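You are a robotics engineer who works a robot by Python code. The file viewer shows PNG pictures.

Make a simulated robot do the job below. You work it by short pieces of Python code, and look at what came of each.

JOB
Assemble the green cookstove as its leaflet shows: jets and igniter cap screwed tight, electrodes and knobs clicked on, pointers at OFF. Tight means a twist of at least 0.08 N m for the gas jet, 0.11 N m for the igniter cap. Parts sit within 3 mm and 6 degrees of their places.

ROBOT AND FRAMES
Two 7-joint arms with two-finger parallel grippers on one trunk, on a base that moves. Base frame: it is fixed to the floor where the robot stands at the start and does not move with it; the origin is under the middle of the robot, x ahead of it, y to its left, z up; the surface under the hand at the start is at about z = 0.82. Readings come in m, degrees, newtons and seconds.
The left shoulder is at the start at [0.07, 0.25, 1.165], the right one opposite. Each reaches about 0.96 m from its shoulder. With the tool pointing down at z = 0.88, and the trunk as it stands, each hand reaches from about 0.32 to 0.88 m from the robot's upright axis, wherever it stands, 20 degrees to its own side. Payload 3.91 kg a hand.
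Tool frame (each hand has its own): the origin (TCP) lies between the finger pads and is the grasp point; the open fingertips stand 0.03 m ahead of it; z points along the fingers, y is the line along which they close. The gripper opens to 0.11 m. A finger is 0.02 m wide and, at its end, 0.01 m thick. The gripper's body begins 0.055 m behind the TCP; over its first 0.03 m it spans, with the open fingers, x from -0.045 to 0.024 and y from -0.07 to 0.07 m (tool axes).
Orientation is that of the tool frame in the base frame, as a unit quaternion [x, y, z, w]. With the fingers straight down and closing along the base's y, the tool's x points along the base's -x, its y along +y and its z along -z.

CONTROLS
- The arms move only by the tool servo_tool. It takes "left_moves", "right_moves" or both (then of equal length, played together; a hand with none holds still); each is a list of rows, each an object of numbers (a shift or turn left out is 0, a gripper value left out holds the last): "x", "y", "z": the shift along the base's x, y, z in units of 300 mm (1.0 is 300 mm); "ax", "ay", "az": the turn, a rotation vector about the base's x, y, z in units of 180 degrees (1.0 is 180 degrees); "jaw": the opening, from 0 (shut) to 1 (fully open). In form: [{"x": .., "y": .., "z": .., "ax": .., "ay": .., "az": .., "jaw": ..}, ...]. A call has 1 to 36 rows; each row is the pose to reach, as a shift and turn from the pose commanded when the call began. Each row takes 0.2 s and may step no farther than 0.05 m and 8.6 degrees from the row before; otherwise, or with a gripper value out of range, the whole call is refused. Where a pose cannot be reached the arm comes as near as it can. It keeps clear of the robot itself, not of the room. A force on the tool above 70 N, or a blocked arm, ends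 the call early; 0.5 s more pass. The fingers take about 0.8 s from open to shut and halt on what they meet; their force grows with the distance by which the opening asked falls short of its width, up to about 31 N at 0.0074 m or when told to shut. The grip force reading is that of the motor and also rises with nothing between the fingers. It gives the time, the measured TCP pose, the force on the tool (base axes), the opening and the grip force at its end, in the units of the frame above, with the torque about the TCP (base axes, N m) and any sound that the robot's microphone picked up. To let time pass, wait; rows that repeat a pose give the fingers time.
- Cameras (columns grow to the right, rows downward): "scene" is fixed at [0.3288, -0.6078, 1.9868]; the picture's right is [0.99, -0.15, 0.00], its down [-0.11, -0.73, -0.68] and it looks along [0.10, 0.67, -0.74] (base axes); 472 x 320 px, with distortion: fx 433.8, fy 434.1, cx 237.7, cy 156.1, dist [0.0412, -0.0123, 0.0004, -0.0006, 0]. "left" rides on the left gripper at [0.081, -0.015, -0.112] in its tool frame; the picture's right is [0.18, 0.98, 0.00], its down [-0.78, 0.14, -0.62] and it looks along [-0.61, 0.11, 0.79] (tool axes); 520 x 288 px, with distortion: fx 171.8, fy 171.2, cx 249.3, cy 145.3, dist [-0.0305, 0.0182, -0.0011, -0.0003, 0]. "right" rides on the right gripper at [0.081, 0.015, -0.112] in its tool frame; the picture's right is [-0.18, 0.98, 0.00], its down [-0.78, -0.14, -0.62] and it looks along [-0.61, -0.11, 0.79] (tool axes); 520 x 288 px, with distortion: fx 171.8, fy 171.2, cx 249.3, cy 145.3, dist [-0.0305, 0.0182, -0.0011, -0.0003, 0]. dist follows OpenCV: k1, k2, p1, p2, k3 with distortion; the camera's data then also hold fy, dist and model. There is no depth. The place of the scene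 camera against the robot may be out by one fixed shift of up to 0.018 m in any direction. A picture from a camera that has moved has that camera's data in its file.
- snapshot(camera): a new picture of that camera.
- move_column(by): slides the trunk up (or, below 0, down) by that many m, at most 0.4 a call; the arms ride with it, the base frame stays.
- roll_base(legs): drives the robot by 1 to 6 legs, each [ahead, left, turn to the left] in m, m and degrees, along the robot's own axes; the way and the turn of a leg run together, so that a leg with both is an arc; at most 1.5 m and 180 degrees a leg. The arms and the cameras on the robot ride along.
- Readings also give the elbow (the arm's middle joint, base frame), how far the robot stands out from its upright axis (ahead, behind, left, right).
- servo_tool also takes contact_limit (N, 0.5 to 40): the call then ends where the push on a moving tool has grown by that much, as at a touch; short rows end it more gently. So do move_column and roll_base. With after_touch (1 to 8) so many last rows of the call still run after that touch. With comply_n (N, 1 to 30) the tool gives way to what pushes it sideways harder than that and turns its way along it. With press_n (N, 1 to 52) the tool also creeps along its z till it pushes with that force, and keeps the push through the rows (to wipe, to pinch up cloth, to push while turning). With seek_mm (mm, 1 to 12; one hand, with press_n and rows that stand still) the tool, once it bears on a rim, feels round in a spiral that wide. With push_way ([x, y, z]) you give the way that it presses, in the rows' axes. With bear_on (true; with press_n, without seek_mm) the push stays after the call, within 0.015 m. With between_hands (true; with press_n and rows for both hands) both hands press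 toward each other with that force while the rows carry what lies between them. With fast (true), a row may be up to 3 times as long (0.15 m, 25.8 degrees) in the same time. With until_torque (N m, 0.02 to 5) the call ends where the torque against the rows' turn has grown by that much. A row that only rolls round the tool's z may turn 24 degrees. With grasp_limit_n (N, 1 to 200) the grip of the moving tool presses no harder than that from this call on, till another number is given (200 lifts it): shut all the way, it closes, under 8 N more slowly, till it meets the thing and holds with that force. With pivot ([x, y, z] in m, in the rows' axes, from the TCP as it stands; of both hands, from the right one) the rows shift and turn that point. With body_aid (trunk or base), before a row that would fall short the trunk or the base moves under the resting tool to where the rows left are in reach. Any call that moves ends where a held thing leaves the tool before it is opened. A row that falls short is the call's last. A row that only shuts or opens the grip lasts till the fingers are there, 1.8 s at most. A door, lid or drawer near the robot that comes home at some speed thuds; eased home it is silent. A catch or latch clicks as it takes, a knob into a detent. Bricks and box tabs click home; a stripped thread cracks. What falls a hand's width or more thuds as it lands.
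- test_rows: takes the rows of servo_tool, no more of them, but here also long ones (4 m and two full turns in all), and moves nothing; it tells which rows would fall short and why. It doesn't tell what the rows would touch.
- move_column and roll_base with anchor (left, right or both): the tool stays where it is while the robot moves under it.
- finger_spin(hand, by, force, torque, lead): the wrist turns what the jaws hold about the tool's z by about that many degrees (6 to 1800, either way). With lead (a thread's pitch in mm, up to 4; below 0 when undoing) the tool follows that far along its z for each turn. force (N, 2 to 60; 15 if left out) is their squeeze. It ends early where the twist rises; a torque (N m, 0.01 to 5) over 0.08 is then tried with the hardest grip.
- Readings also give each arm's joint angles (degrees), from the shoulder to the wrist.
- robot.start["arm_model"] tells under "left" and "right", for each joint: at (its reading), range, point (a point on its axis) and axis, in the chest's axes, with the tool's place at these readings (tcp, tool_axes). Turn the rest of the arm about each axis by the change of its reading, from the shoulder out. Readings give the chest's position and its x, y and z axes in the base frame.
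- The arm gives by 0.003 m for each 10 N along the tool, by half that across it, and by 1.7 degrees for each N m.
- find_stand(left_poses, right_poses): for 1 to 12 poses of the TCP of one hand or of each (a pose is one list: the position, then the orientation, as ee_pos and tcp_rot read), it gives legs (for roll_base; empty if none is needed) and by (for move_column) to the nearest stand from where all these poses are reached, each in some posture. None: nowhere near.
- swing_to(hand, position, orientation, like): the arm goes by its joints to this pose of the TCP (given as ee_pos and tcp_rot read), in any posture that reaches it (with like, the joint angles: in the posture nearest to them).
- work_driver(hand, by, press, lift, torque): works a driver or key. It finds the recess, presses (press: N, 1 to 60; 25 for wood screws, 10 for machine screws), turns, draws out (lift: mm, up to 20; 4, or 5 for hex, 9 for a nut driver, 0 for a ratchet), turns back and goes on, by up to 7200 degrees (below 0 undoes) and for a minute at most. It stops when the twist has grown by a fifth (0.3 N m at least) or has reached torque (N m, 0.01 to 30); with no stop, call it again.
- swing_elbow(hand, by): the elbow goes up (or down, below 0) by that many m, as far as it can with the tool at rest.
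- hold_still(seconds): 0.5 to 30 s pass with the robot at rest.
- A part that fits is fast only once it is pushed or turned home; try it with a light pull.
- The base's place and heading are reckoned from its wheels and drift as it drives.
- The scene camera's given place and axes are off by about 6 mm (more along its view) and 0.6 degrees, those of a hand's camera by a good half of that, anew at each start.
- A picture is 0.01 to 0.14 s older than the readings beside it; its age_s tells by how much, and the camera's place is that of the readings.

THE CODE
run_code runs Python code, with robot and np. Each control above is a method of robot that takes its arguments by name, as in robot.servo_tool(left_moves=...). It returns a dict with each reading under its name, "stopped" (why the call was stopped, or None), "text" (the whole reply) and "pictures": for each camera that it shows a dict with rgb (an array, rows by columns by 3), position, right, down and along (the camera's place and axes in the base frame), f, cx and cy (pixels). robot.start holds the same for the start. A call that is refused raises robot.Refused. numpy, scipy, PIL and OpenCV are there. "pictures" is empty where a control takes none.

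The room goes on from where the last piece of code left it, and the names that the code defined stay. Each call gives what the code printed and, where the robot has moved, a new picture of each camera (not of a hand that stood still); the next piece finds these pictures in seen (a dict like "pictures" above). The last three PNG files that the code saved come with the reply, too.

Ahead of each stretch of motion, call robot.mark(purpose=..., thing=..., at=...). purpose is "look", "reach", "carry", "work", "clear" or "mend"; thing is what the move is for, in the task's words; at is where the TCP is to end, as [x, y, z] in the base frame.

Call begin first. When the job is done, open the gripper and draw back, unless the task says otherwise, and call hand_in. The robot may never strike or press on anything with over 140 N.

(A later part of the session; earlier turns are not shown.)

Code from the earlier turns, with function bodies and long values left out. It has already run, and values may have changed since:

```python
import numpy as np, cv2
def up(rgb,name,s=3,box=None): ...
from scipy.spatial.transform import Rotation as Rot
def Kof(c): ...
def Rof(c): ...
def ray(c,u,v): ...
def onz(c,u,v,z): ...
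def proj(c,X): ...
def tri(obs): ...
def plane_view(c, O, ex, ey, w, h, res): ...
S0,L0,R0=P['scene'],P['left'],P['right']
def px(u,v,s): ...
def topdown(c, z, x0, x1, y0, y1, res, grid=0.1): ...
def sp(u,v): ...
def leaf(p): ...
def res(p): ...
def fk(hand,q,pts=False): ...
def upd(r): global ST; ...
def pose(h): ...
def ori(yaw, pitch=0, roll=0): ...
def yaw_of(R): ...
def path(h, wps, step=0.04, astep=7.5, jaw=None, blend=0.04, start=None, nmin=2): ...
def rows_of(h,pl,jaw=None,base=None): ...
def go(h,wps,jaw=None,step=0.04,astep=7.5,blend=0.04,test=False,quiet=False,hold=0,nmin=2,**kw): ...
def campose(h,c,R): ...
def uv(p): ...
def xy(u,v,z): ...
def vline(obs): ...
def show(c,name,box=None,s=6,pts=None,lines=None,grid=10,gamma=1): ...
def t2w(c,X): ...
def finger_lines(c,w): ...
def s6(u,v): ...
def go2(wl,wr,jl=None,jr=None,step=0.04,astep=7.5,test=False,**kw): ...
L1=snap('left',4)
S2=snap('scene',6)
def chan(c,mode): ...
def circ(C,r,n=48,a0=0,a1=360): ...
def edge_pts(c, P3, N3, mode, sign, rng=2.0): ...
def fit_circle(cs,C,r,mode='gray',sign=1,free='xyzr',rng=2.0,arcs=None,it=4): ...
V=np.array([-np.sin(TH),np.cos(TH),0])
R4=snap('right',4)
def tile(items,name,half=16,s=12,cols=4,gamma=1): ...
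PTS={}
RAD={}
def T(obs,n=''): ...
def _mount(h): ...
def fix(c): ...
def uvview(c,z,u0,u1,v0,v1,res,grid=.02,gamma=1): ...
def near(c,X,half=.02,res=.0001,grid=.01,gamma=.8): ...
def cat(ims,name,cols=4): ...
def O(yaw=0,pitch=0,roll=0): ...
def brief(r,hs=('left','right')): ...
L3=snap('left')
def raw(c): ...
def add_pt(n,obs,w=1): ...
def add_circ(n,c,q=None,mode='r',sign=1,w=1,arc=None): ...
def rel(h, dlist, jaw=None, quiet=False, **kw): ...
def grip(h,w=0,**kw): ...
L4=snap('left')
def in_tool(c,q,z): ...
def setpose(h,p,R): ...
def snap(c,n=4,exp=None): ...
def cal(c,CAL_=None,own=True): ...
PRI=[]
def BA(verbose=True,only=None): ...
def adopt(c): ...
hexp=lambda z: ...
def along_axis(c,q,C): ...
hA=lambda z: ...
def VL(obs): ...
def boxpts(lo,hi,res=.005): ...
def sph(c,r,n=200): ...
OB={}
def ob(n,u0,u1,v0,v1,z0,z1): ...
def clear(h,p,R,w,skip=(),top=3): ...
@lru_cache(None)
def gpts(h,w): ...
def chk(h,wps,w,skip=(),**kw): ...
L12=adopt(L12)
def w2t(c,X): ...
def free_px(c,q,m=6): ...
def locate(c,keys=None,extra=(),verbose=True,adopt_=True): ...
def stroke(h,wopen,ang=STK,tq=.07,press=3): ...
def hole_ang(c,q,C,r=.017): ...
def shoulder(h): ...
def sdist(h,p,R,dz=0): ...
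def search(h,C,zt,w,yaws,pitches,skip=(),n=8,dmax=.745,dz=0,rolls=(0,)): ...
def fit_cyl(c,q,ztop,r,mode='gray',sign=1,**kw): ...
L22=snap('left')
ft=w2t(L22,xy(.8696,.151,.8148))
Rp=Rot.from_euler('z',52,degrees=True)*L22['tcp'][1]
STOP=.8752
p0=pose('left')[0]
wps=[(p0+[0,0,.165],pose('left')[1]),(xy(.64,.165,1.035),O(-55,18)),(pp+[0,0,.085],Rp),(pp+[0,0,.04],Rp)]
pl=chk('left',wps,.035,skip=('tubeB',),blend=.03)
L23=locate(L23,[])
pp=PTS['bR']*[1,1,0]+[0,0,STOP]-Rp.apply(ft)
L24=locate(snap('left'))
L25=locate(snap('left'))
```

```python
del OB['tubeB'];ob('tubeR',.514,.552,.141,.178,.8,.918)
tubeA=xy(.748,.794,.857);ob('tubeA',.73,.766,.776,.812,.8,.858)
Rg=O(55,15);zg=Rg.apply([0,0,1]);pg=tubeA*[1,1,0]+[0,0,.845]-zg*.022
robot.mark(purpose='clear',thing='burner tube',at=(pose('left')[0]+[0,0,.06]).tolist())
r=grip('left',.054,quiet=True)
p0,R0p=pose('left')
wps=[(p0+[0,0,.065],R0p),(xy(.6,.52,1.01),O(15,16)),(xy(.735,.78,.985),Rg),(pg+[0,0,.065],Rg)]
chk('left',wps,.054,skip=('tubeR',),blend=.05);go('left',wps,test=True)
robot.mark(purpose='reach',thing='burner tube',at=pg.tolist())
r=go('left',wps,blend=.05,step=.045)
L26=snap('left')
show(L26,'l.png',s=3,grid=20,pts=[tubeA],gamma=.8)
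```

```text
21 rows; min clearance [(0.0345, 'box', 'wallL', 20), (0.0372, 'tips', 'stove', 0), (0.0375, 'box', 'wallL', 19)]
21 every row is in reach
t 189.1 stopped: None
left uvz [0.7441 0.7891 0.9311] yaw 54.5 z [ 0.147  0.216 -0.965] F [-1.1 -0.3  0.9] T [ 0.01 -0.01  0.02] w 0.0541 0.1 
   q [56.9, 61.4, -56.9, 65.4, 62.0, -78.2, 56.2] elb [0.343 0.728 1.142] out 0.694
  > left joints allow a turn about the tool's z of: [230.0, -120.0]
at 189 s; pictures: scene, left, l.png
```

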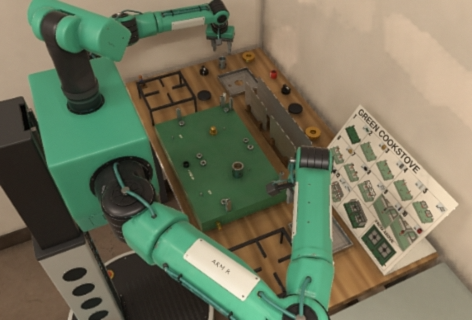

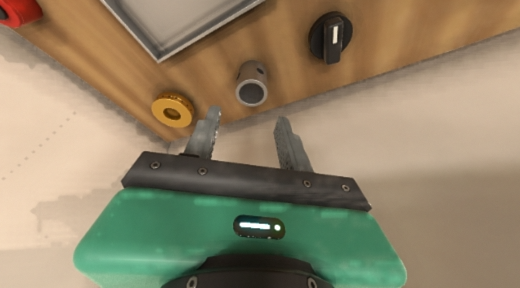

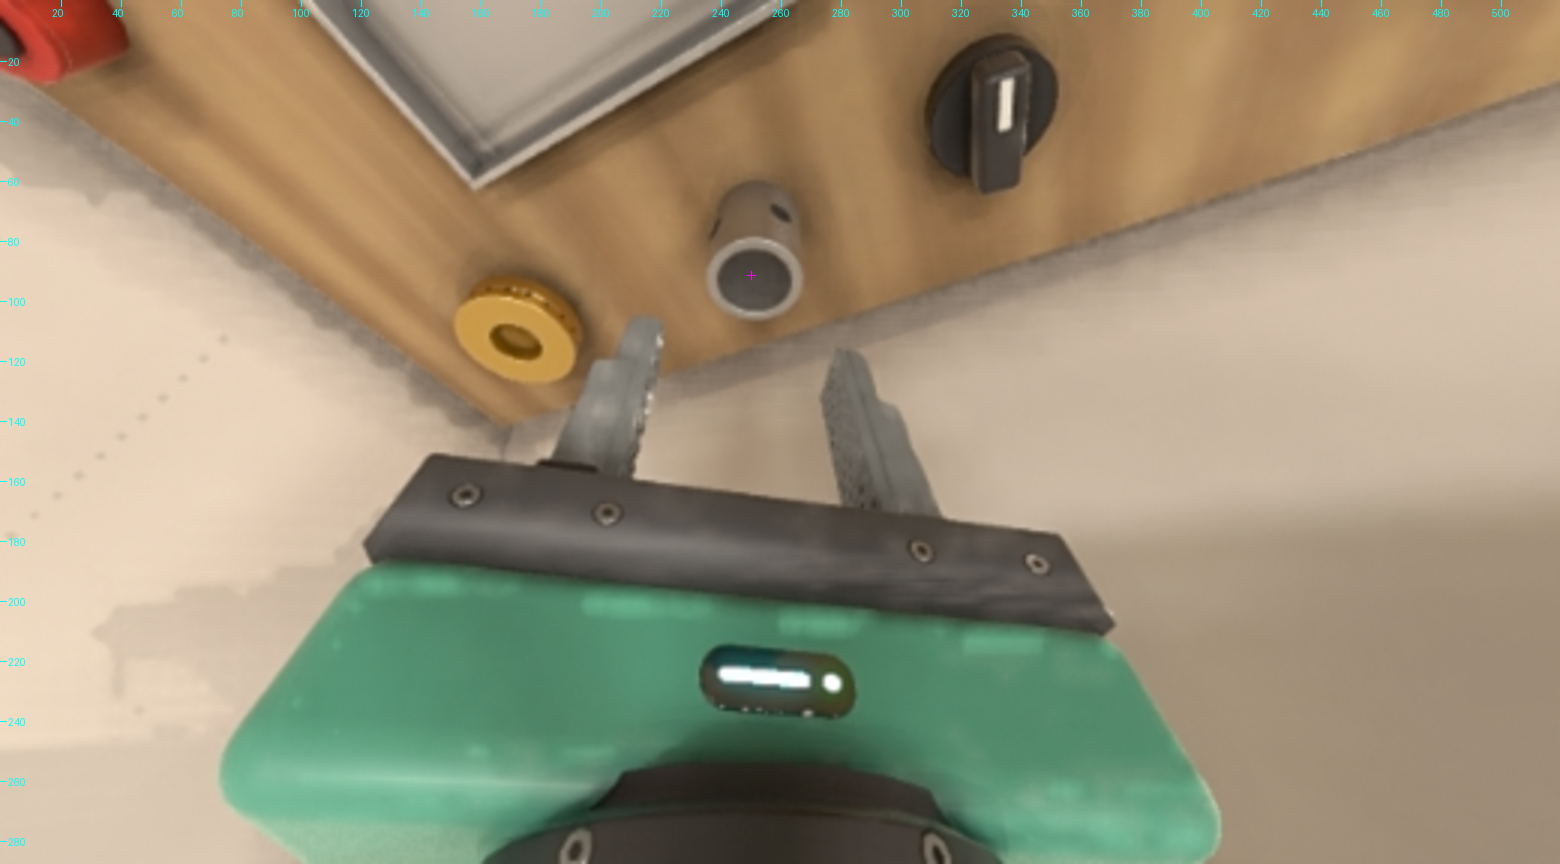

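```python
p,e=fit_circle([L26],onz(L26,251,92,.8572),.018,'gray',1,'xy',arcs=[(-30,150)]);pi,ei=fit_cyl(L26,(251,92),.8572,.014,sign=-1);print(uv(p[:3]),e,uv(pi[:3]),pi[3],ei);tubeA=pi[:3]
ha=hole_ang(L26,(259.8,70.3),tubeA,.018);print(ha)
for q in [(167,142),(300,100),(515,29),(60,62)]: print('table edge',uv(onz(L26,*q,.8145)))
X=T([(S2,s6(712,95)),(L0,px(1196,447,3)),(L12,(25.5,240.5)),(L26,(171.8,113.3))],'head A')
pg=tubeA*[1,1,0]+[0,0,.845]-zg*.022
r=go('left',[(pg,Rg)],step=.025,quiet=True)
r=grip('left',0,grasp_limit_n=15)
L27=snap('left')
pt,e=fit_circle([L27],tubeA,.0141,'gray',-1,'xy',rng=3);print('top',uv(pt[:3]),e)
pb,e=fit_circle([L27],pt[:3]*[1,1,0]+[0,0,.8145],.018,'rb',-1,'xy',arcs=[(185,290)]);print('foot',uv(pb[:3]),e)
show(L27,'l.png',(200,75,300,165),10,lines=[circ(pt[:3],.018,40,0,359.9),circ(pt[:3]*[1,1,0]+[0,0,.8145],.018,40,0,359.9)],gamma=.7)
```

```text
[0.7479 0.7963 0.8572] 0.37 [0.7483 0.7965 0.8572] 0.013984942218263961 0.09
(np.float64(-146.0), np.float64(0.8351))
table edge [0.9663 0.8605 0.8145]
table edge [0.7021 0.8631 0.8145]
table edge [0.4974 0.8637 0.8145]
table edge [0.964  0.6834 0.8145]
head A [0.8729 0.7925 0.8396] [0.0018, 0.0014, 0.0029, 0.0002]
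t 191.7 stopped: None
left uvz [0.745  0.793  0.8669] yaw 55.1 z [ 0.149  0.213 -0.966] F [ 0.5 -0.2  0.3] T [-0.01 -0.02  0.  ] w 0.0346 13.2 
   q [52.4, 58.2, -56.8, 59.8, 61.1, -71.6, 55.4] elb [0.351 0.715 1.119] out 0.697
  > left joints allow a turn about the tool's z of: [230.0, -120.0]
top [0.7491 0.7983 0.8572] 0.14
foot [0.7488 0.7985 0.8145] 0.1
at 192 s; pictures: scene, left, l.png
```

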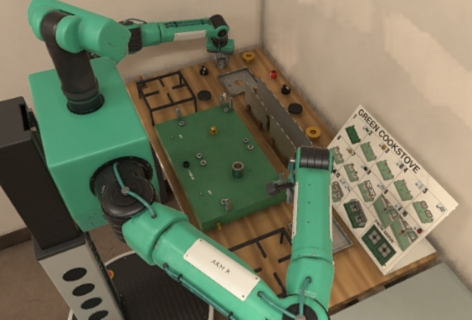

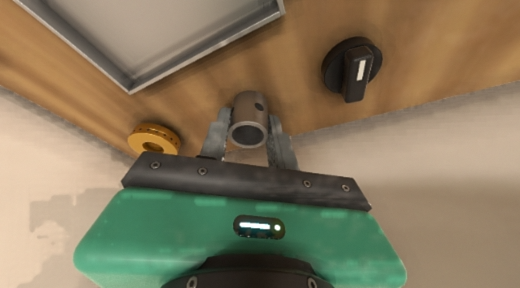

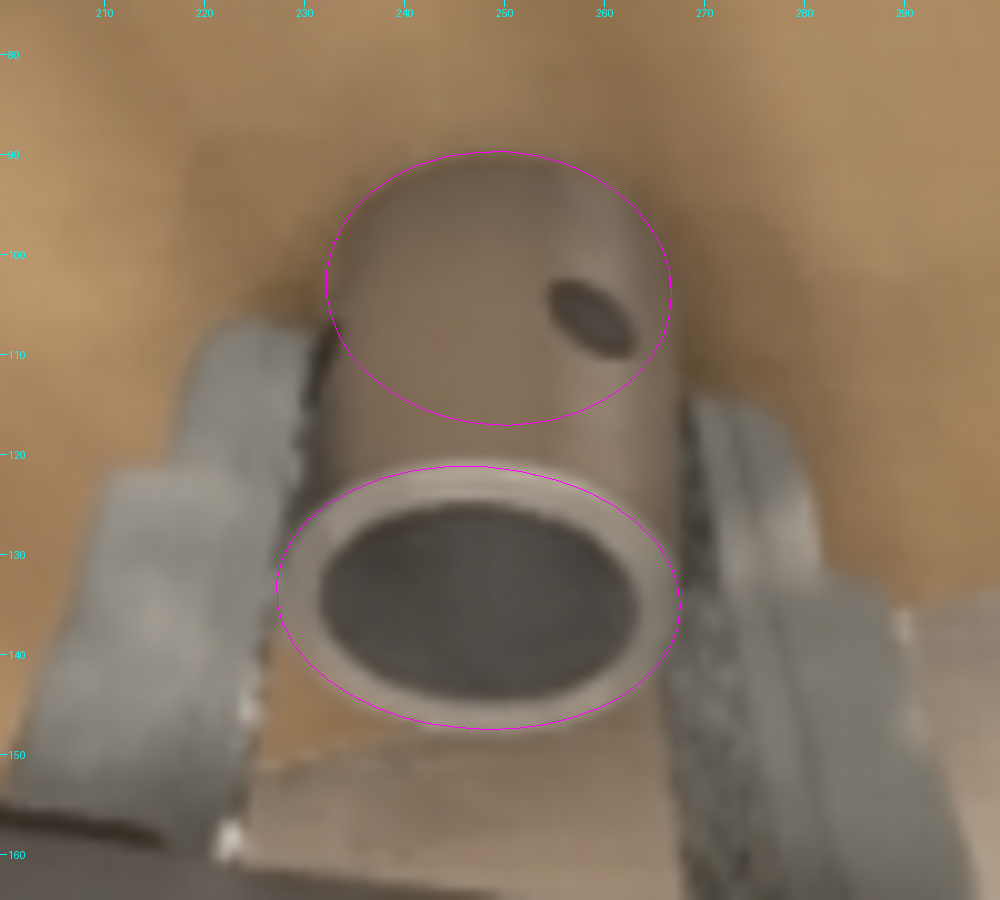

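```python
def unjog(R):  # keep only the intended orientation change about the vertical
    return R
ft=w2t(L27,xy(.7489,.7984,.8148));print(ft)
Rp=Rot.from_euler('z',-34,degrees=True)*L27['tcp'][1]
STOP=.8748
pp=PTS['bL']*[1,1,0]+[0,0,STOP]-Rp.apply(ft);p0,R0p=pose('left')
del OB['tubeA']
wps=[(p0+[0,0,.08]-V*.01,R0p),(xy(.64,.6,1.015),O(38,15)),(xy(.535,.40,1.005),Rp),(pp+[0,0,.038],Rp)]
pl=chk('left',wps,.035,blend=.04);print([uv(p+R.apply(ft)).round(3).tolist() for p,R in pl])
robot.mark(purpose='carry',thing='burner tube',at=pp.tolist())
r=go('left',wps,blend=.04)
L28=locate(snap('left'));print(uv(t2w(L28,ft)))
print(add_circ('bL',L28,None,'r',1,arc=(120,280),w=.7));L28=locate(L28,[]);print(uv(t2w(L28,ft)))
show(L28,'l.png',(200,65,300,155),10,lines=[circ(PTS['bL'],.013,40,0,359.9),circ(t2w(L28,ft),.018,40,0,359.9)],gamma=.7)
```

```text
[0.0068 0.0004 0.0522]
16 rows; min clearance [(0.034, 'box', 'wallL', 0), (0.0404, 'box', 'wallL', 1), (0.0504, 'tips', 'pSL', 10)]
[[0.749, 0.796, 0.836], [0.748, 0.789, 0.873], [0.739, 0.771, 0.898], [0.722, 0.742, 0.912], [0.704, 0.709, 0.924], [0.686, 0.677, 0.936], [0.668, 0.645, 0.948], [0.65, 0.613, 0.958], [0.632, 0.579, 0.961], [0.614, 0.545, 0.96], [0.597, 0.51, 0.958], [0.579, 0.476, 0.956], [0.561, 0.441, 0.955], [0.545, 0.408, 0.95], [0.535, 0.382, 0.926], [0.532, 0.372, 0.913]]
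t 195.4 stopped: None
left uvz [0.5247 0.3684 0.9649] yaw 21.3 z [ 0.247  0.096 -0.964] F [ 0.5 -0.5 -0.9] T [-0.03 -0.03  0.01] w 0.0346 12.3 
   q [51.1, 54.6, -65.8, 136.1, 53.1, -100.4, 93.7] elb [0.362 0.699 1.097] out 0.643
  > left joints allow a turn about the tool's z of: [280.0, -90.0]
located ['s2', 's3', 's5'] shift mm [-1.  -1.  -0.7] res 0.18
[0.5306 0.3704 0.912 ]
(array([251.4587,  89.8903]), 0.26)
located [] shift mm [-1.  -1.  -0.7] res 0.24
[0.5307 0.3703 0.9121]
at 195 s; pictures: scene, left, l.png
```

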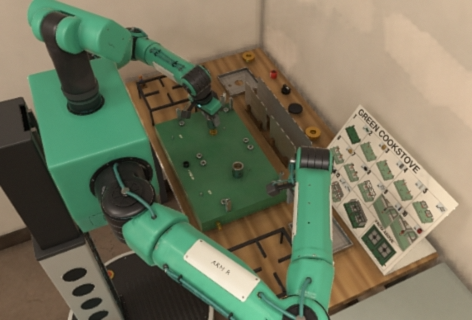

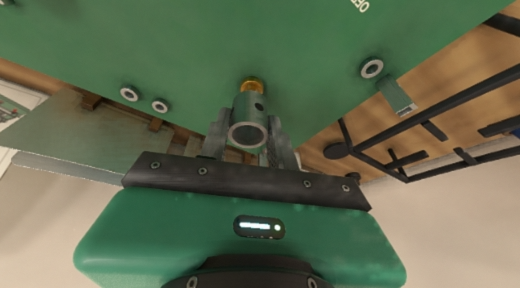

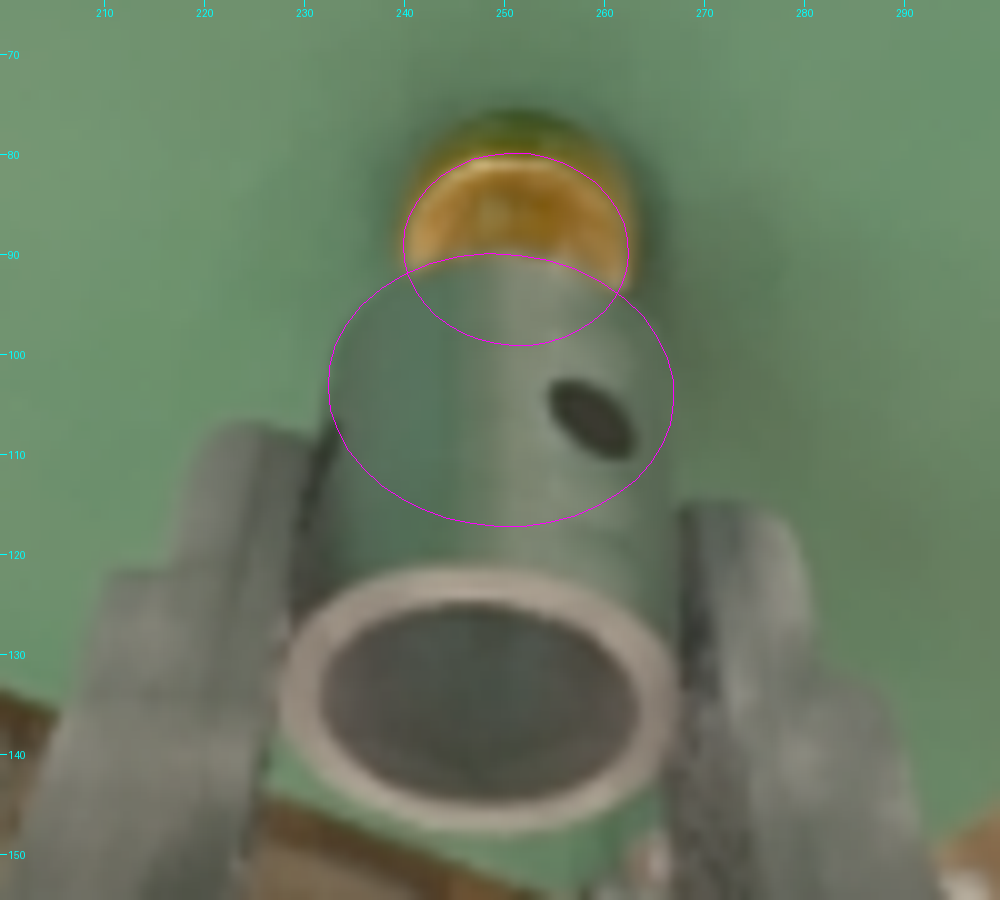

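```python
r=go('left',[(pp+[0,0,.028],Rp),(pp+[0,0,.014],Rp)],step=.012,quiet=True)
L29=locate(snap('left'));d=uv(PTS['bL']-t2w(L29,ft));print(d)
r=rel('left',[(d[0],d[1],-.003*i) for i in range(1,8)],contact_limit=4)
L30=locate(snap('left'));print(uv(t2w(L30,ft)))
```

```text
located ['s2', 's3', 's5'] shift mm [-1.5 -1.3 -0.5] res 0.21
[-0.0007 -0.0011 -0.0047]
t 199.0 stopped: stopped in row 7 (left hand): the force on the tool changed by as much as was asked; the commanded pose now lies on the row's line, as far along as the tool got
left uvz [0.5283 0.3701 0.9283] yaw 21.0 z [ 0.245  0.097 -0.965] F [1.7 2.  0.2] T [ 0.05 -0.04  0.04] w 0.0346 13.0 
   q [47.4, 54.6, -68.2, 133.6, 47.7, -96.4, 92.1] elb [0.353 0.701 1.086] out 0.642
  > left joints allow a turn about the tool's z of: [280.0, -100.0]
  > stopped in row 7 (left hand): the force on the tool changed by as much as was asked; the commanded pose now lies on the row's line, as far along as the tool got
located ['s2', 's3', 's5'] shift mm [-1.5 -0.9 -1.5] res 0.15
[0.5333 0.3719 0.8742]
at 199 s; pictures: scene, left
```

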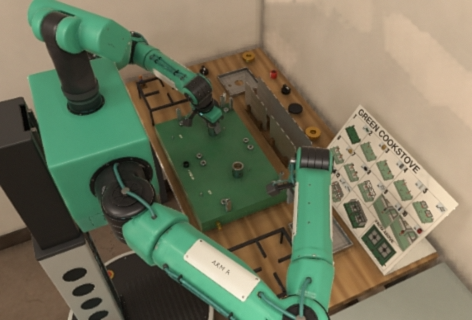

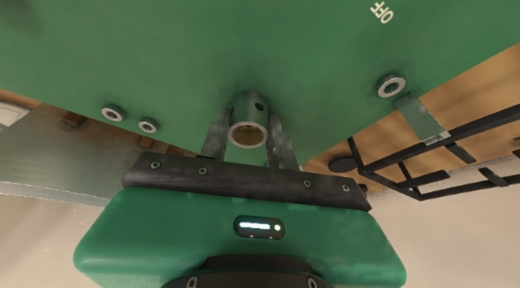

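```python
ob('tubeL',.514,.552,.354,.390,.8,.918)
BA(only=['bL','bR','pL','pR','eA','hB','hA','ha'])
tile([(cal(R4),(224,112)),(cal(R0),px(618,345,3)),(cal(L1),(68,128)),(cal(S2),px(1158,930,3.5)),(cal(L3),(92,102)),(cal(L3),(106,92)),(cal(L12),(250,155)),(cal(L4),(68,112))],'a.png',half=16,s=12,gamma=.8)
T([(L3,(82,108)),(L4,(23.5,136))],'tip A')
```

```text
rms px 0.11207318391615745
left [ 2.   0.7 -3.8 -2.3 -2.1 -1.6]
right [-2.1  0.7  1.2 -5.   1.4 -8.9]
scene [ 11.   -5.2 -13.2  -3.8   6.9   0.7]
odo [ 1.9 -0.   1.4]
last poses [[-0.7, 1.0, -0.8], [-0.1, -0.5, -0.3], [-0.6, -0.7, -0.1], [-0.6, -0.4, -1.1]]
bL [0.5325 0.3719 0.8848] 1.0
bR [0.5332 0.16   0.8848] 0.3
pL [0.5745 0.372  0.885 ] 0.5
pR [0.5748 0.16   0.8849] 0.2
eA [0.6648 0.5791 0.856 ] 0.0
hB [ 0.6778 -0.1267  0.82  ] 0.3
hA [0.7658 0.6585 0.8192] 0.7
ha [0.7237 0.6577 0.8193] 0.3
tip A [0.6616 0.5809 0.8682] [0.0, 0.0]
at 199 s; pictures: a.png
```

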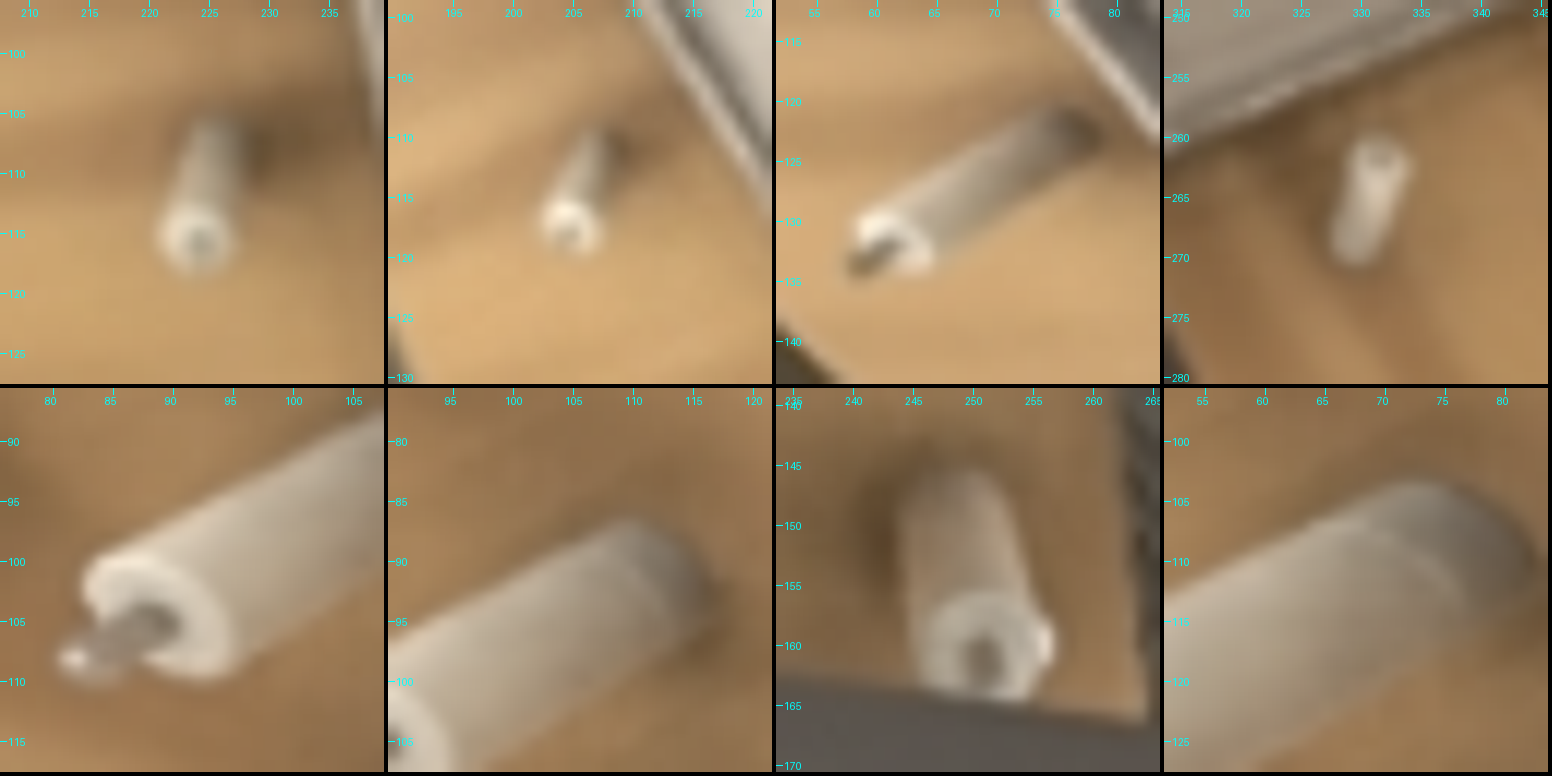

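```python
TZ=.8172;STOP=.8768
eB=T([(R4,(224.0,115.2)),(R0,(204.9,117.6)),(L1,(61.7,131.6)),(S2,(331.5,261.8))],'electrode B top')
add_pt('eB',[(R4,(224.0,115.2)),(R0,(204.9,117.6)),(L1,(61.7,131.6))]);add_pt('eA',[(L12,(250.6,160.6)),(L4,(37.3,129.2))])
eA=PTS['eA'].copy();eB[2]=eA[2]
robot.mark(purpose='clear',thing='burner tube',at=(pose('left')[0]+[0,0,.06]).tolist())
r=grip('left',.052,quiet=True)
p0,R0p=pose('left')
wl=[(p0+[0,0,.06],R0p),(xy(.63,.53,1.0),O(20,5)),(eA*[1,1,0]+[0,0,.975],O(20)),(eA*[1,1,0]+[0,0,.915],O(20))]
wr=[(eB*[1,1,0]+[0,0,.99],O(-15)),(eB*[1,1,0]+[0,0,.915],O(-20))]
chk('left',wl,.052,skip=('tubeL',));chk('right',wr,.03)
robot.mark(purpose='reach',thing='electrode',at=(eA*[1,1,0]+[0,0,.868]).tolist())
a=path('left',wl);b=path('right',wr,nmin=len(a));ra=rows_of('left',a);rb=rows_of('right',b,.03)
for x in ra[3:]: x['jaw']=.03/.11
r=upd(robot.servo_tool(left_moves=ra,right_moves=rb));brief(r)
L31=snap('left');R5=snap('right')
cat([show(L31,None,(215,75,285,145),11,pts=[eA],gamma=.8),show(R5,None,(215,75,285,145),11,pts=[eB],gamma=.8)],'a.png')
```

```text
electrode B top [ 0.6485 -0.2324  0.8565] [0.0012, 0.0007, 0.0003, 0.0008]
11 rows; min clearance [(0.0268, 'tips', 'elA', 10), (0.0364, 'tips', 'stove', 0), (0.0374, 'tips', 'pSL', 6)]
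7 rows; min clearance [(0.052, 'tips', 'trayB', 6), (0.0677, 'tips', 'trayB', 5), (0.0908, 'tips', 'grateB', 4)]
t 203.0 stopped: None
left uvz [0.665  0.5792 0.9154] yaw 20.1 z [-0.002  0.004 -1.   ] F [ 0.5 -0.2  0.1] T [ 0.01 -0.01  0.01] w 0.0302 0.1 
   q [51.8, 63.0, -59.5, 94.9, 73.1, -87.2, 47.9] elb [0.323 0.729 1.133] out 0.678
right uvz [ 0.6495 -0.2309  0.917 ] yaw -20.1 z [ 0.002  0.006 -1.   ] F [-0.5  0.5 -0.3] T [-0.01  0.01  0.03] w 0.0303 0.1 
   q [78.9, 61.9, -96.5, 102.8, -98.9, 75.0, -117.5] elb [ 0.369 -0.459  1.204] out 0.678
  > left joints allow a turn about the tool's z of: [220.0, -140.0]
  > right joints allow a turn about the tool's z of: [290.0, -50.0]
at 203 s; pictures: scene, right, left, a.png
```

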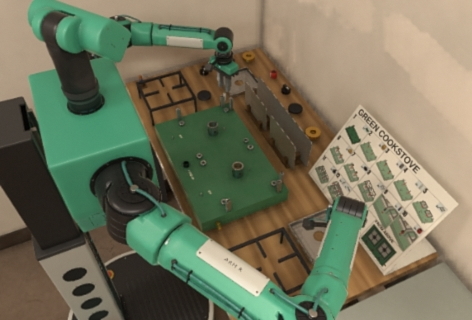

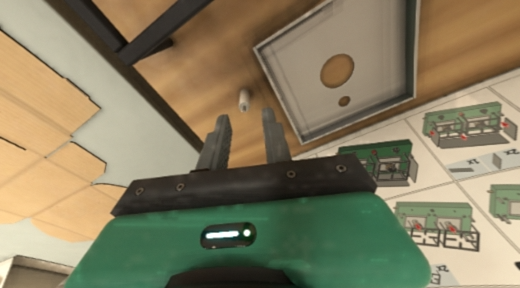

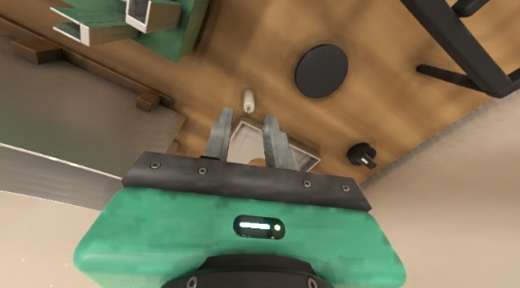

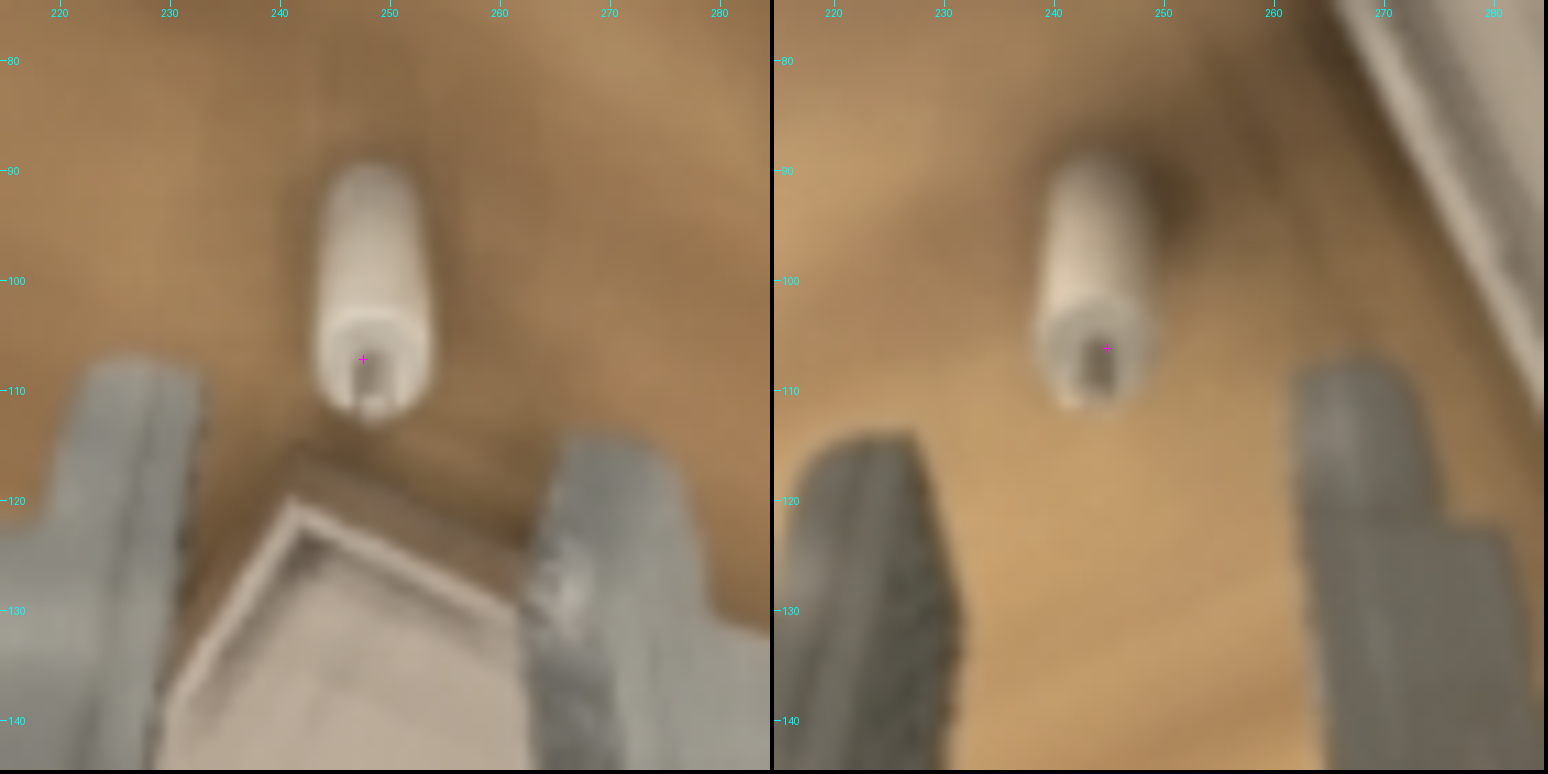

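```python
add_pt('eA',[(L31,(248.5,107.4))]);add_pt('eB',[(R5,(243.7,106.8))])
RAD['hB']=.019
PTS['hb']=xy(.72,-.127,.819);RAD['hb']=.007
print(add_circ('hB',R5,(337,70),'b',-1),add_circ('hb',R5,(344,101),'b',-1),add_circ('hb',R4,px(824,383,3),'b',-1),add_circ('hb',L1,px(402,431,3),'b',-1),add_circ('hb',L0,px(188,373,3),'b',-1),add_circ('capA',L31,None,'rb',-1,arc=(-20,140)))
PRI.append((lambda Pp:np.array([Pp['eA'][2]-Pp['eB'][2],Pp['hA'][2]-Pp['hB'][2],Pp['ha'][2]-Pp['hB'][2],Pp['hb'][2]-Pp['hB'][2]])/.0003,['eA','eB','hA','hB','ha','hb']))
BA(only=['eA','eB','hB','hb','hA','ha','pL','pR'])
L31=adopt(L31);R5=adopt(R5)
gl=PTS['eA']*[1,1,0]+[0,0,.868];gr=PTS['eB']*[1,1,0]+[0,0,.868]
r=go2([(gl,O(20))],[(gr,O(-20))],step=.02)
L32=snap('left');R6=snap('right')
cat([show(L32,None,(215,85,285,155),11,pts=[PTS['eA']],gamma=.8),show(R6,None,(215,85,285,155),11,pts=[PTS['eB']],gamma=.8)],'a.png')
```

```text
(array([336.3684,  71.4464]), 0.12) (array([343.8217, 100.906 ]), 0.24) (array([274.4531, 127.5604]), 0.12) (array([133.6992, 143.6064]), 0.11) (array([ 62.2574, 124.2436]), 0.12) (array([321.0748,  72.3911]), 0.29)
rms px 0.11595870961249391
left [ 2.1  0.6 -3.8 -2.4 -2.4 -1.9]
right [-2.1  1.   1.2 -4.1  1.2 -8.5]
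scene [ 10.8  -5.9 -12.6  -3.7   6.7   0.9]
odo [1.7 0.  1.2]
last poses [[-0.7, -0.7, -0.1], [-0.7, -0.4, -1.1], [0.6, -0.5, -0.3], [0.0, 0.3, -0.3]]
eA [0.6647 0.5791 0.8561] 0.3
eB [ 0.6483 -0.2333  0.856 ] 0.3
hB [ 0.678  -0.127   0.8197] 0.3
hb [ 0.7201 -0.1268  0.8198] 0.2
hA [0.7655 0.6583 0.8197] 0.8
ha [0.7235 0.6577 0.8197] 0.3
pL [0.5745 0.372  0.8849] 0.5
pR [0.5748 0.16   0.8848] 0.2
t 204.2 stopped: None
left uvz [0.6631 0.579  0.8671] yaw 20.1 z [ 0.002  0.002 -1.   ] F [-0.2  0.3 -1.4] T [-0.01  0.   -0.01] w 0.0302 0.1 
   q [48.0, 61.5, -60.5, 92.4, 70.6, -82.1, 47.2] elb [0.325 0.728 1.116] out 0.673
right uvz [ 0.6491 -0.2351  0.8661] yaw -20.0 z [-0.003 -0.003 -1.   ] F [-0.6  0.3  0.7] T [0.01 0.02 0.01] w 0.0303 0.1 
   q [74.5, 60.2, -97.9, 99.8, -101.9, 70.7, -117.6] elb [ 0.373 -0.452  1.186] out 0.673
  > left joints allow a turn about the tool's z of: [220.0, -130.0]
  > right joints allow a turn about the tool's z of: [290.0, -50.0]
at 204 s; pictures: scene, right, left, a.png
```

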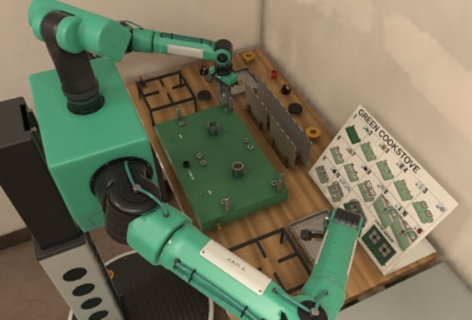

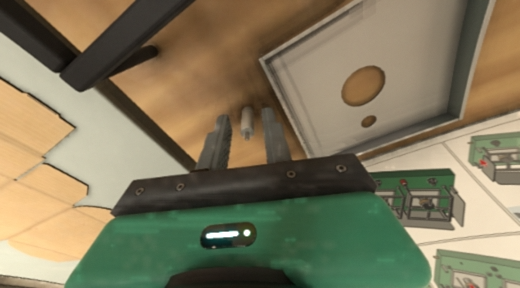

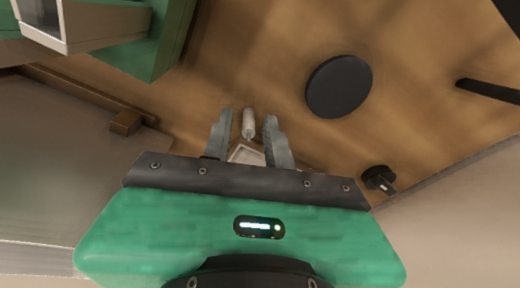

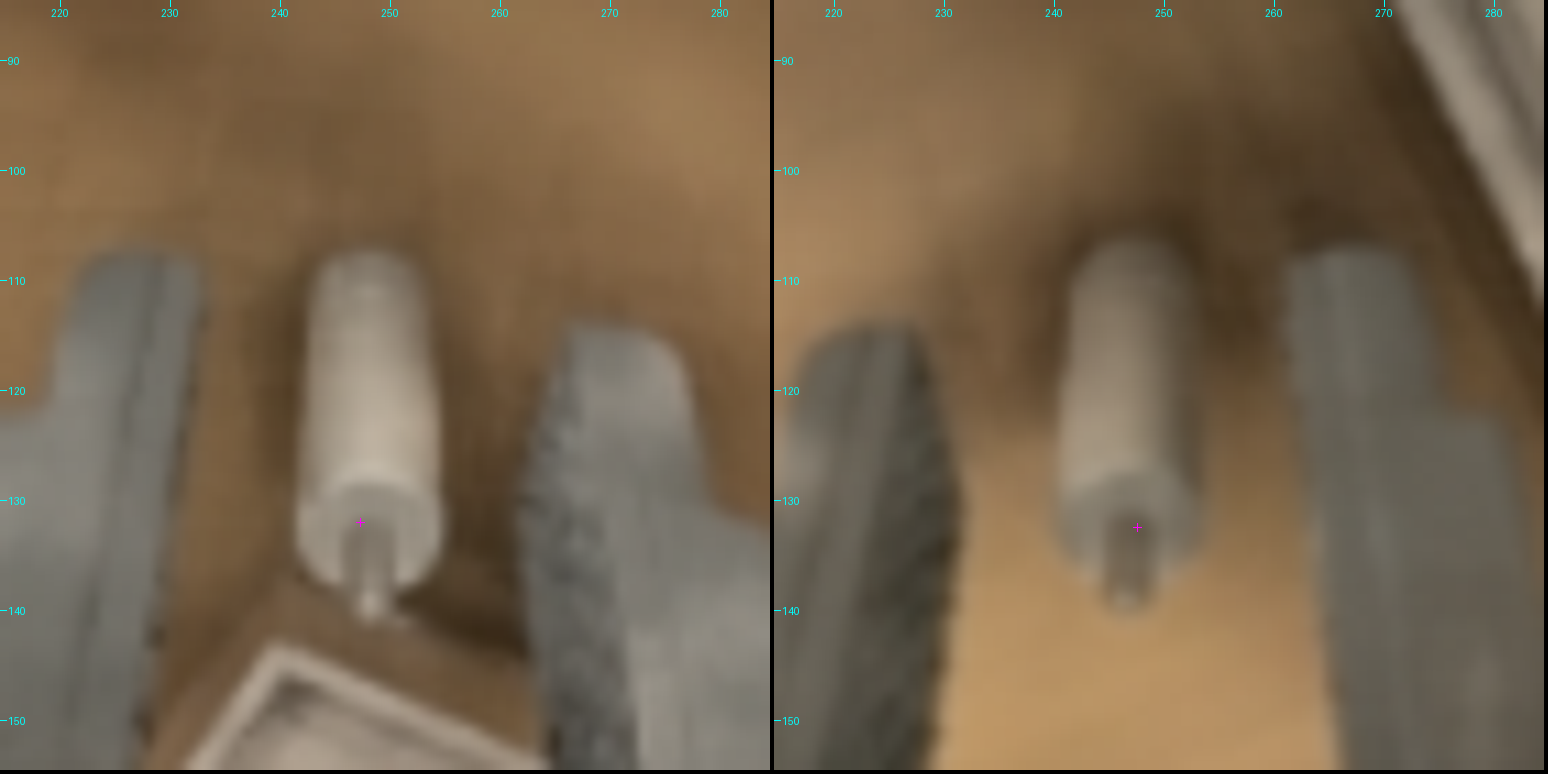

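```python
L32=locate(L32,[],extra=[('eA',(248.2,133.2))]);R6=locate(R6,[],extra=[('eB',(246.9,132.4))])
print(w2t(L32,PTS['eA']),w2t(R6,PTS['eB']))
d=R6['tcp'][1].apply([0,w2t(R6,PTS['eB'])[1],0])/.3
r=upd(robot.servo_tool(left_moves=[{},{},dict(jaw=0)],right_moves=[dict(x=float(d[0]),y=float(d[1]))]*2+[dict(x=float(d[0]),y=float(d[1]),jaw=0)],grasp_limit_n=30));brief(r)
L33=snap('left');R7=snap('right')
cat([show(L33,None,(215,85,285,155),11,gamma=.8),show(R7,None,(215,85,285,155),11,gamma=.8)],'a.png')
```

```text
located ['eA'] shift mm [-0.3 -1.  -0.4] res 0.12
located ['eB'] shift mm [0.3 0.4 0. ] res 0.09
[-0.0017  0.0003  0.0113] [0.0001 0.0008 0.0099]
t 205.2 stopped: None
left uvz [0.6639 0.5787 0.8668] yaw 20.1 z [ 0.002  0.002 -1.   ] F [0.3 1.  0.6] T [-0.01  0.   -0.03] w 0.0106 31.3 
   q [48.1, 61.4, -60.5, 92.3, 70.7, -82.2, 47.2] elb [0.327 0.726 1.116] out 0.673
right uvz [ 0.6483 -0.2336  0.8667] yaw -20.1 z [-0.003 -0.003 -1.   ] F [ 0.3  0.2 -0.3] T [-0.   -0.01  0.  ] w 0.0104 31.1 
   q [74.6, 60.0, -97.8, 99.7, -101.8, 70.8, -117.6] elb [ 0.373 -0.452  1.186] out 0.673
  > left joints allow a turn about the tool's z of: [220.0, -130.0]
  > right joints allow a turn about the tool's z of: [290.0, -50.0]
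at 205 s; pictures: scene, right, left, a.png
```

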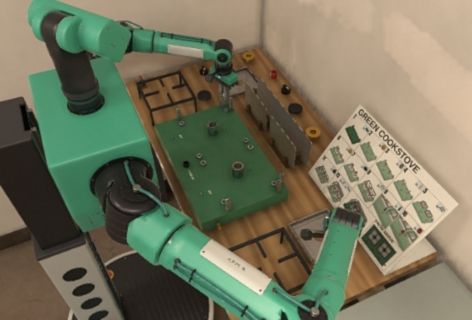

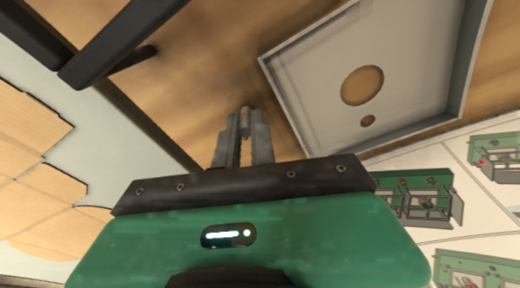

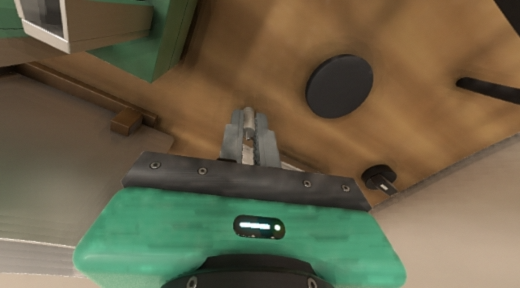

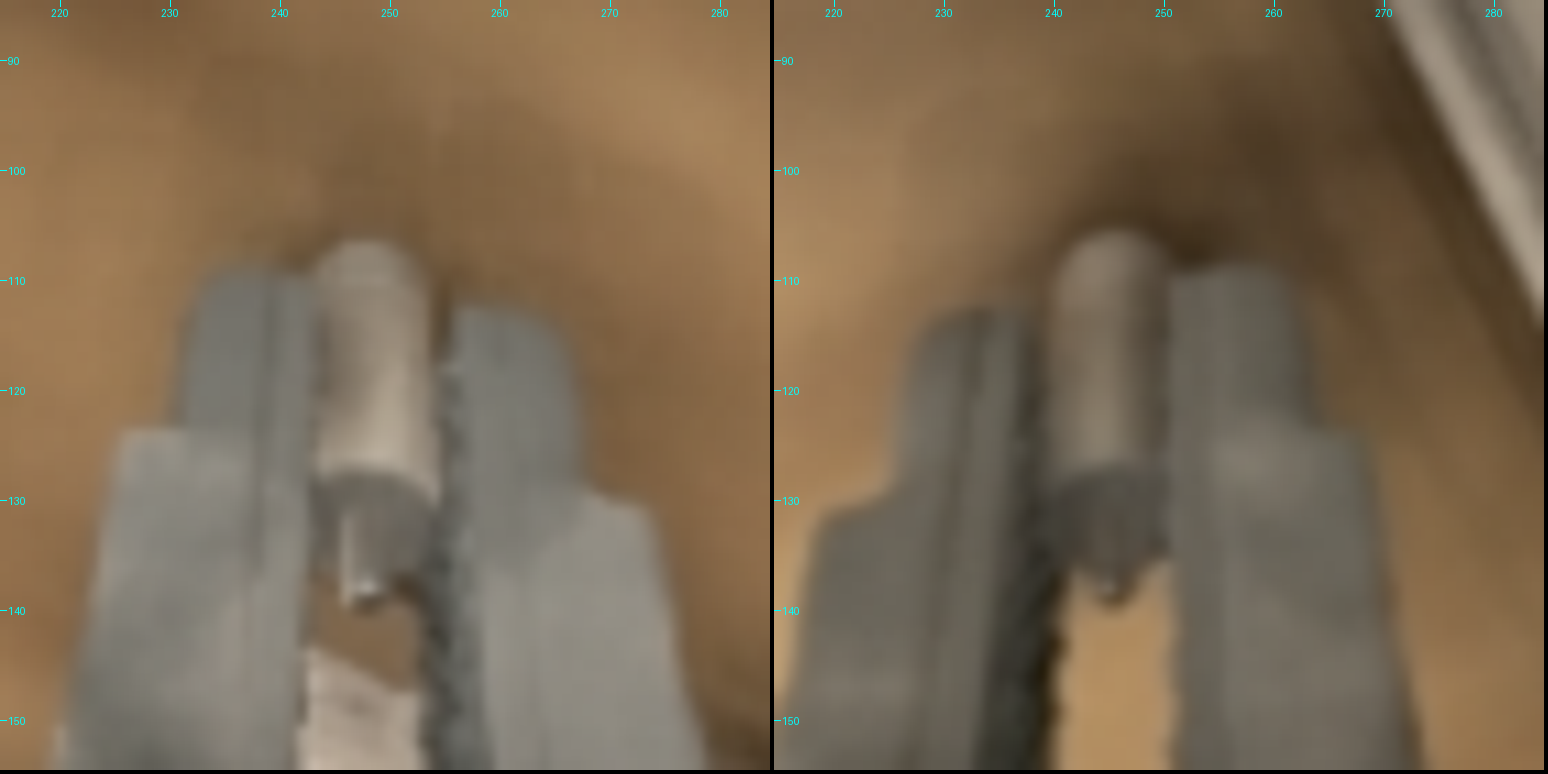

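```python
def foot_from_edge(c,q,r,z):
    X=onz(c,*q,z);d=X-c['position'];d[2]=0;d/=np.linalg.norm(d);return X+d*r
fl=foot_from_edge(L33,(247.8,106.3),.0055,TZ);tl=onz(L33,247.8,132.2,.856)
fr=foot_from_edge(R7,(245.6,105.3),.0055,TZ);tr=onz(R7,245.3,131.8,.856)
print(uv(fl),uv(tl),uv(fr),uv(tr))
fl=w2t(L33,(fl+tl)/2*[1,1,0]+[0,0,TZ]);fr=w2t(R7,(fr+tr)/2*[1,1,0]+[0,0,TZ]);print(fl,fr)
del OB['elA']
Rl,Rr=O(20),O(-20)
pl_=PTS['pL']*[1,1,0]+[0,0,STOP]-Rl.apply(fl);pr_=PTS['pR']*[1,1,0]+[0,0,STOP]-Rr.apply(fr)
wl=[(pose('left')[0]+[0,0,.135],Rl),(pl_+[0,0,.078]+V*.02,Rl),(pl_+[0,0,.028],Rl)]
wr=[(pose('right')[0]+[0,0,.11],Rr),(xy(.6,-.03,1.005),Rr),(pr_+[0,0,.078]-V*.02,Rr),(pr_+[0,0,.028],Rr)]
chk('left',wl,.011);chk('right',wr,.011);go2(wl,wr,test=True)
robot.mark(purpose='carry',thing='electrode',at=pl_.tolist())
r=go2(wl,wr)
L34=locate(snap('left'));R8=locate(snap('right'))
print(uv(t2w(L34,fl)),uv(t2w(R8,fr)))
cat([show(L34,None,(215,70,285,140),11,pts=[PTS['pL']],gamma=.8),show(R8,None,(215,70,285,140),11,pts=[PTS['pR']],gamma=.8)],'a.png')
```

```text
[0.6642 0.5776 0.8172] [0.6649 0.5783 0.856 ] [ 0.6465 -0.234   0.8172] [ 0.6476 -0.2339  0.856 ]
[-0.0002 -0.0004  0.0499] [ 0.0006 -0.0007  0.0498]
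11 rows; min clearance [(0.0083, 'tips', 'tubeL', 10), (0.0216, 'tips', 'tubeL', 9), (0.0268, 'rail', 'sideL', 0)]
15 rows; min clearance [(0.0096, 'tips', 'tubeR', 14), (0.0218, 'tips', 'tubeR', 13), (0.0275, 'tips', 'trayB', 0)]
every row is in reach
t 209.4 stopped: None
left uvz [0.5733 0.3714 0.9558] yaw 19.7 z [-0.002 -0.006 -1.   ] F [-0.3 -0.2  0.6] T [0.05 0.05 0.02] w 0.0106 30.5 
   q [53.9, 51.7, -62.5, 120.9, 70.3, -98.6, 81.9] elb [0.383 0.687 1.097] out 0.634
right uvz [0.5775 0.1601 0.954 ] yaw -19.6 z [ 0.003 -0.003 -1.   ] F [-0.2 -1.1 -0.3] T [-0.01 -0.01  0.01] w 0.0104 31.2 
   q [82.0, 16.2, -96.1, 105.3, -100.1, 84.2, -70.3] elb [ 0.551 -0.21   1.189] out 0.634
  > left joints allow a turn about the tool's z of: [250.0, -90.0]
  > right joints allow a turn about the tool's z of: [250.0, -100.0]
located ['s2', 's3', 's5'] shift mm [-0.3  0.3 -0.2] res 0.09
located ['s2', 's3'] shift mm [0.4 0.3 0.4] res 0.06
[0.5743 0.3712 0.9055] [0.5765 0.1603 0.9042]
at 209 s; pictures: scene, right, left, a.png
```

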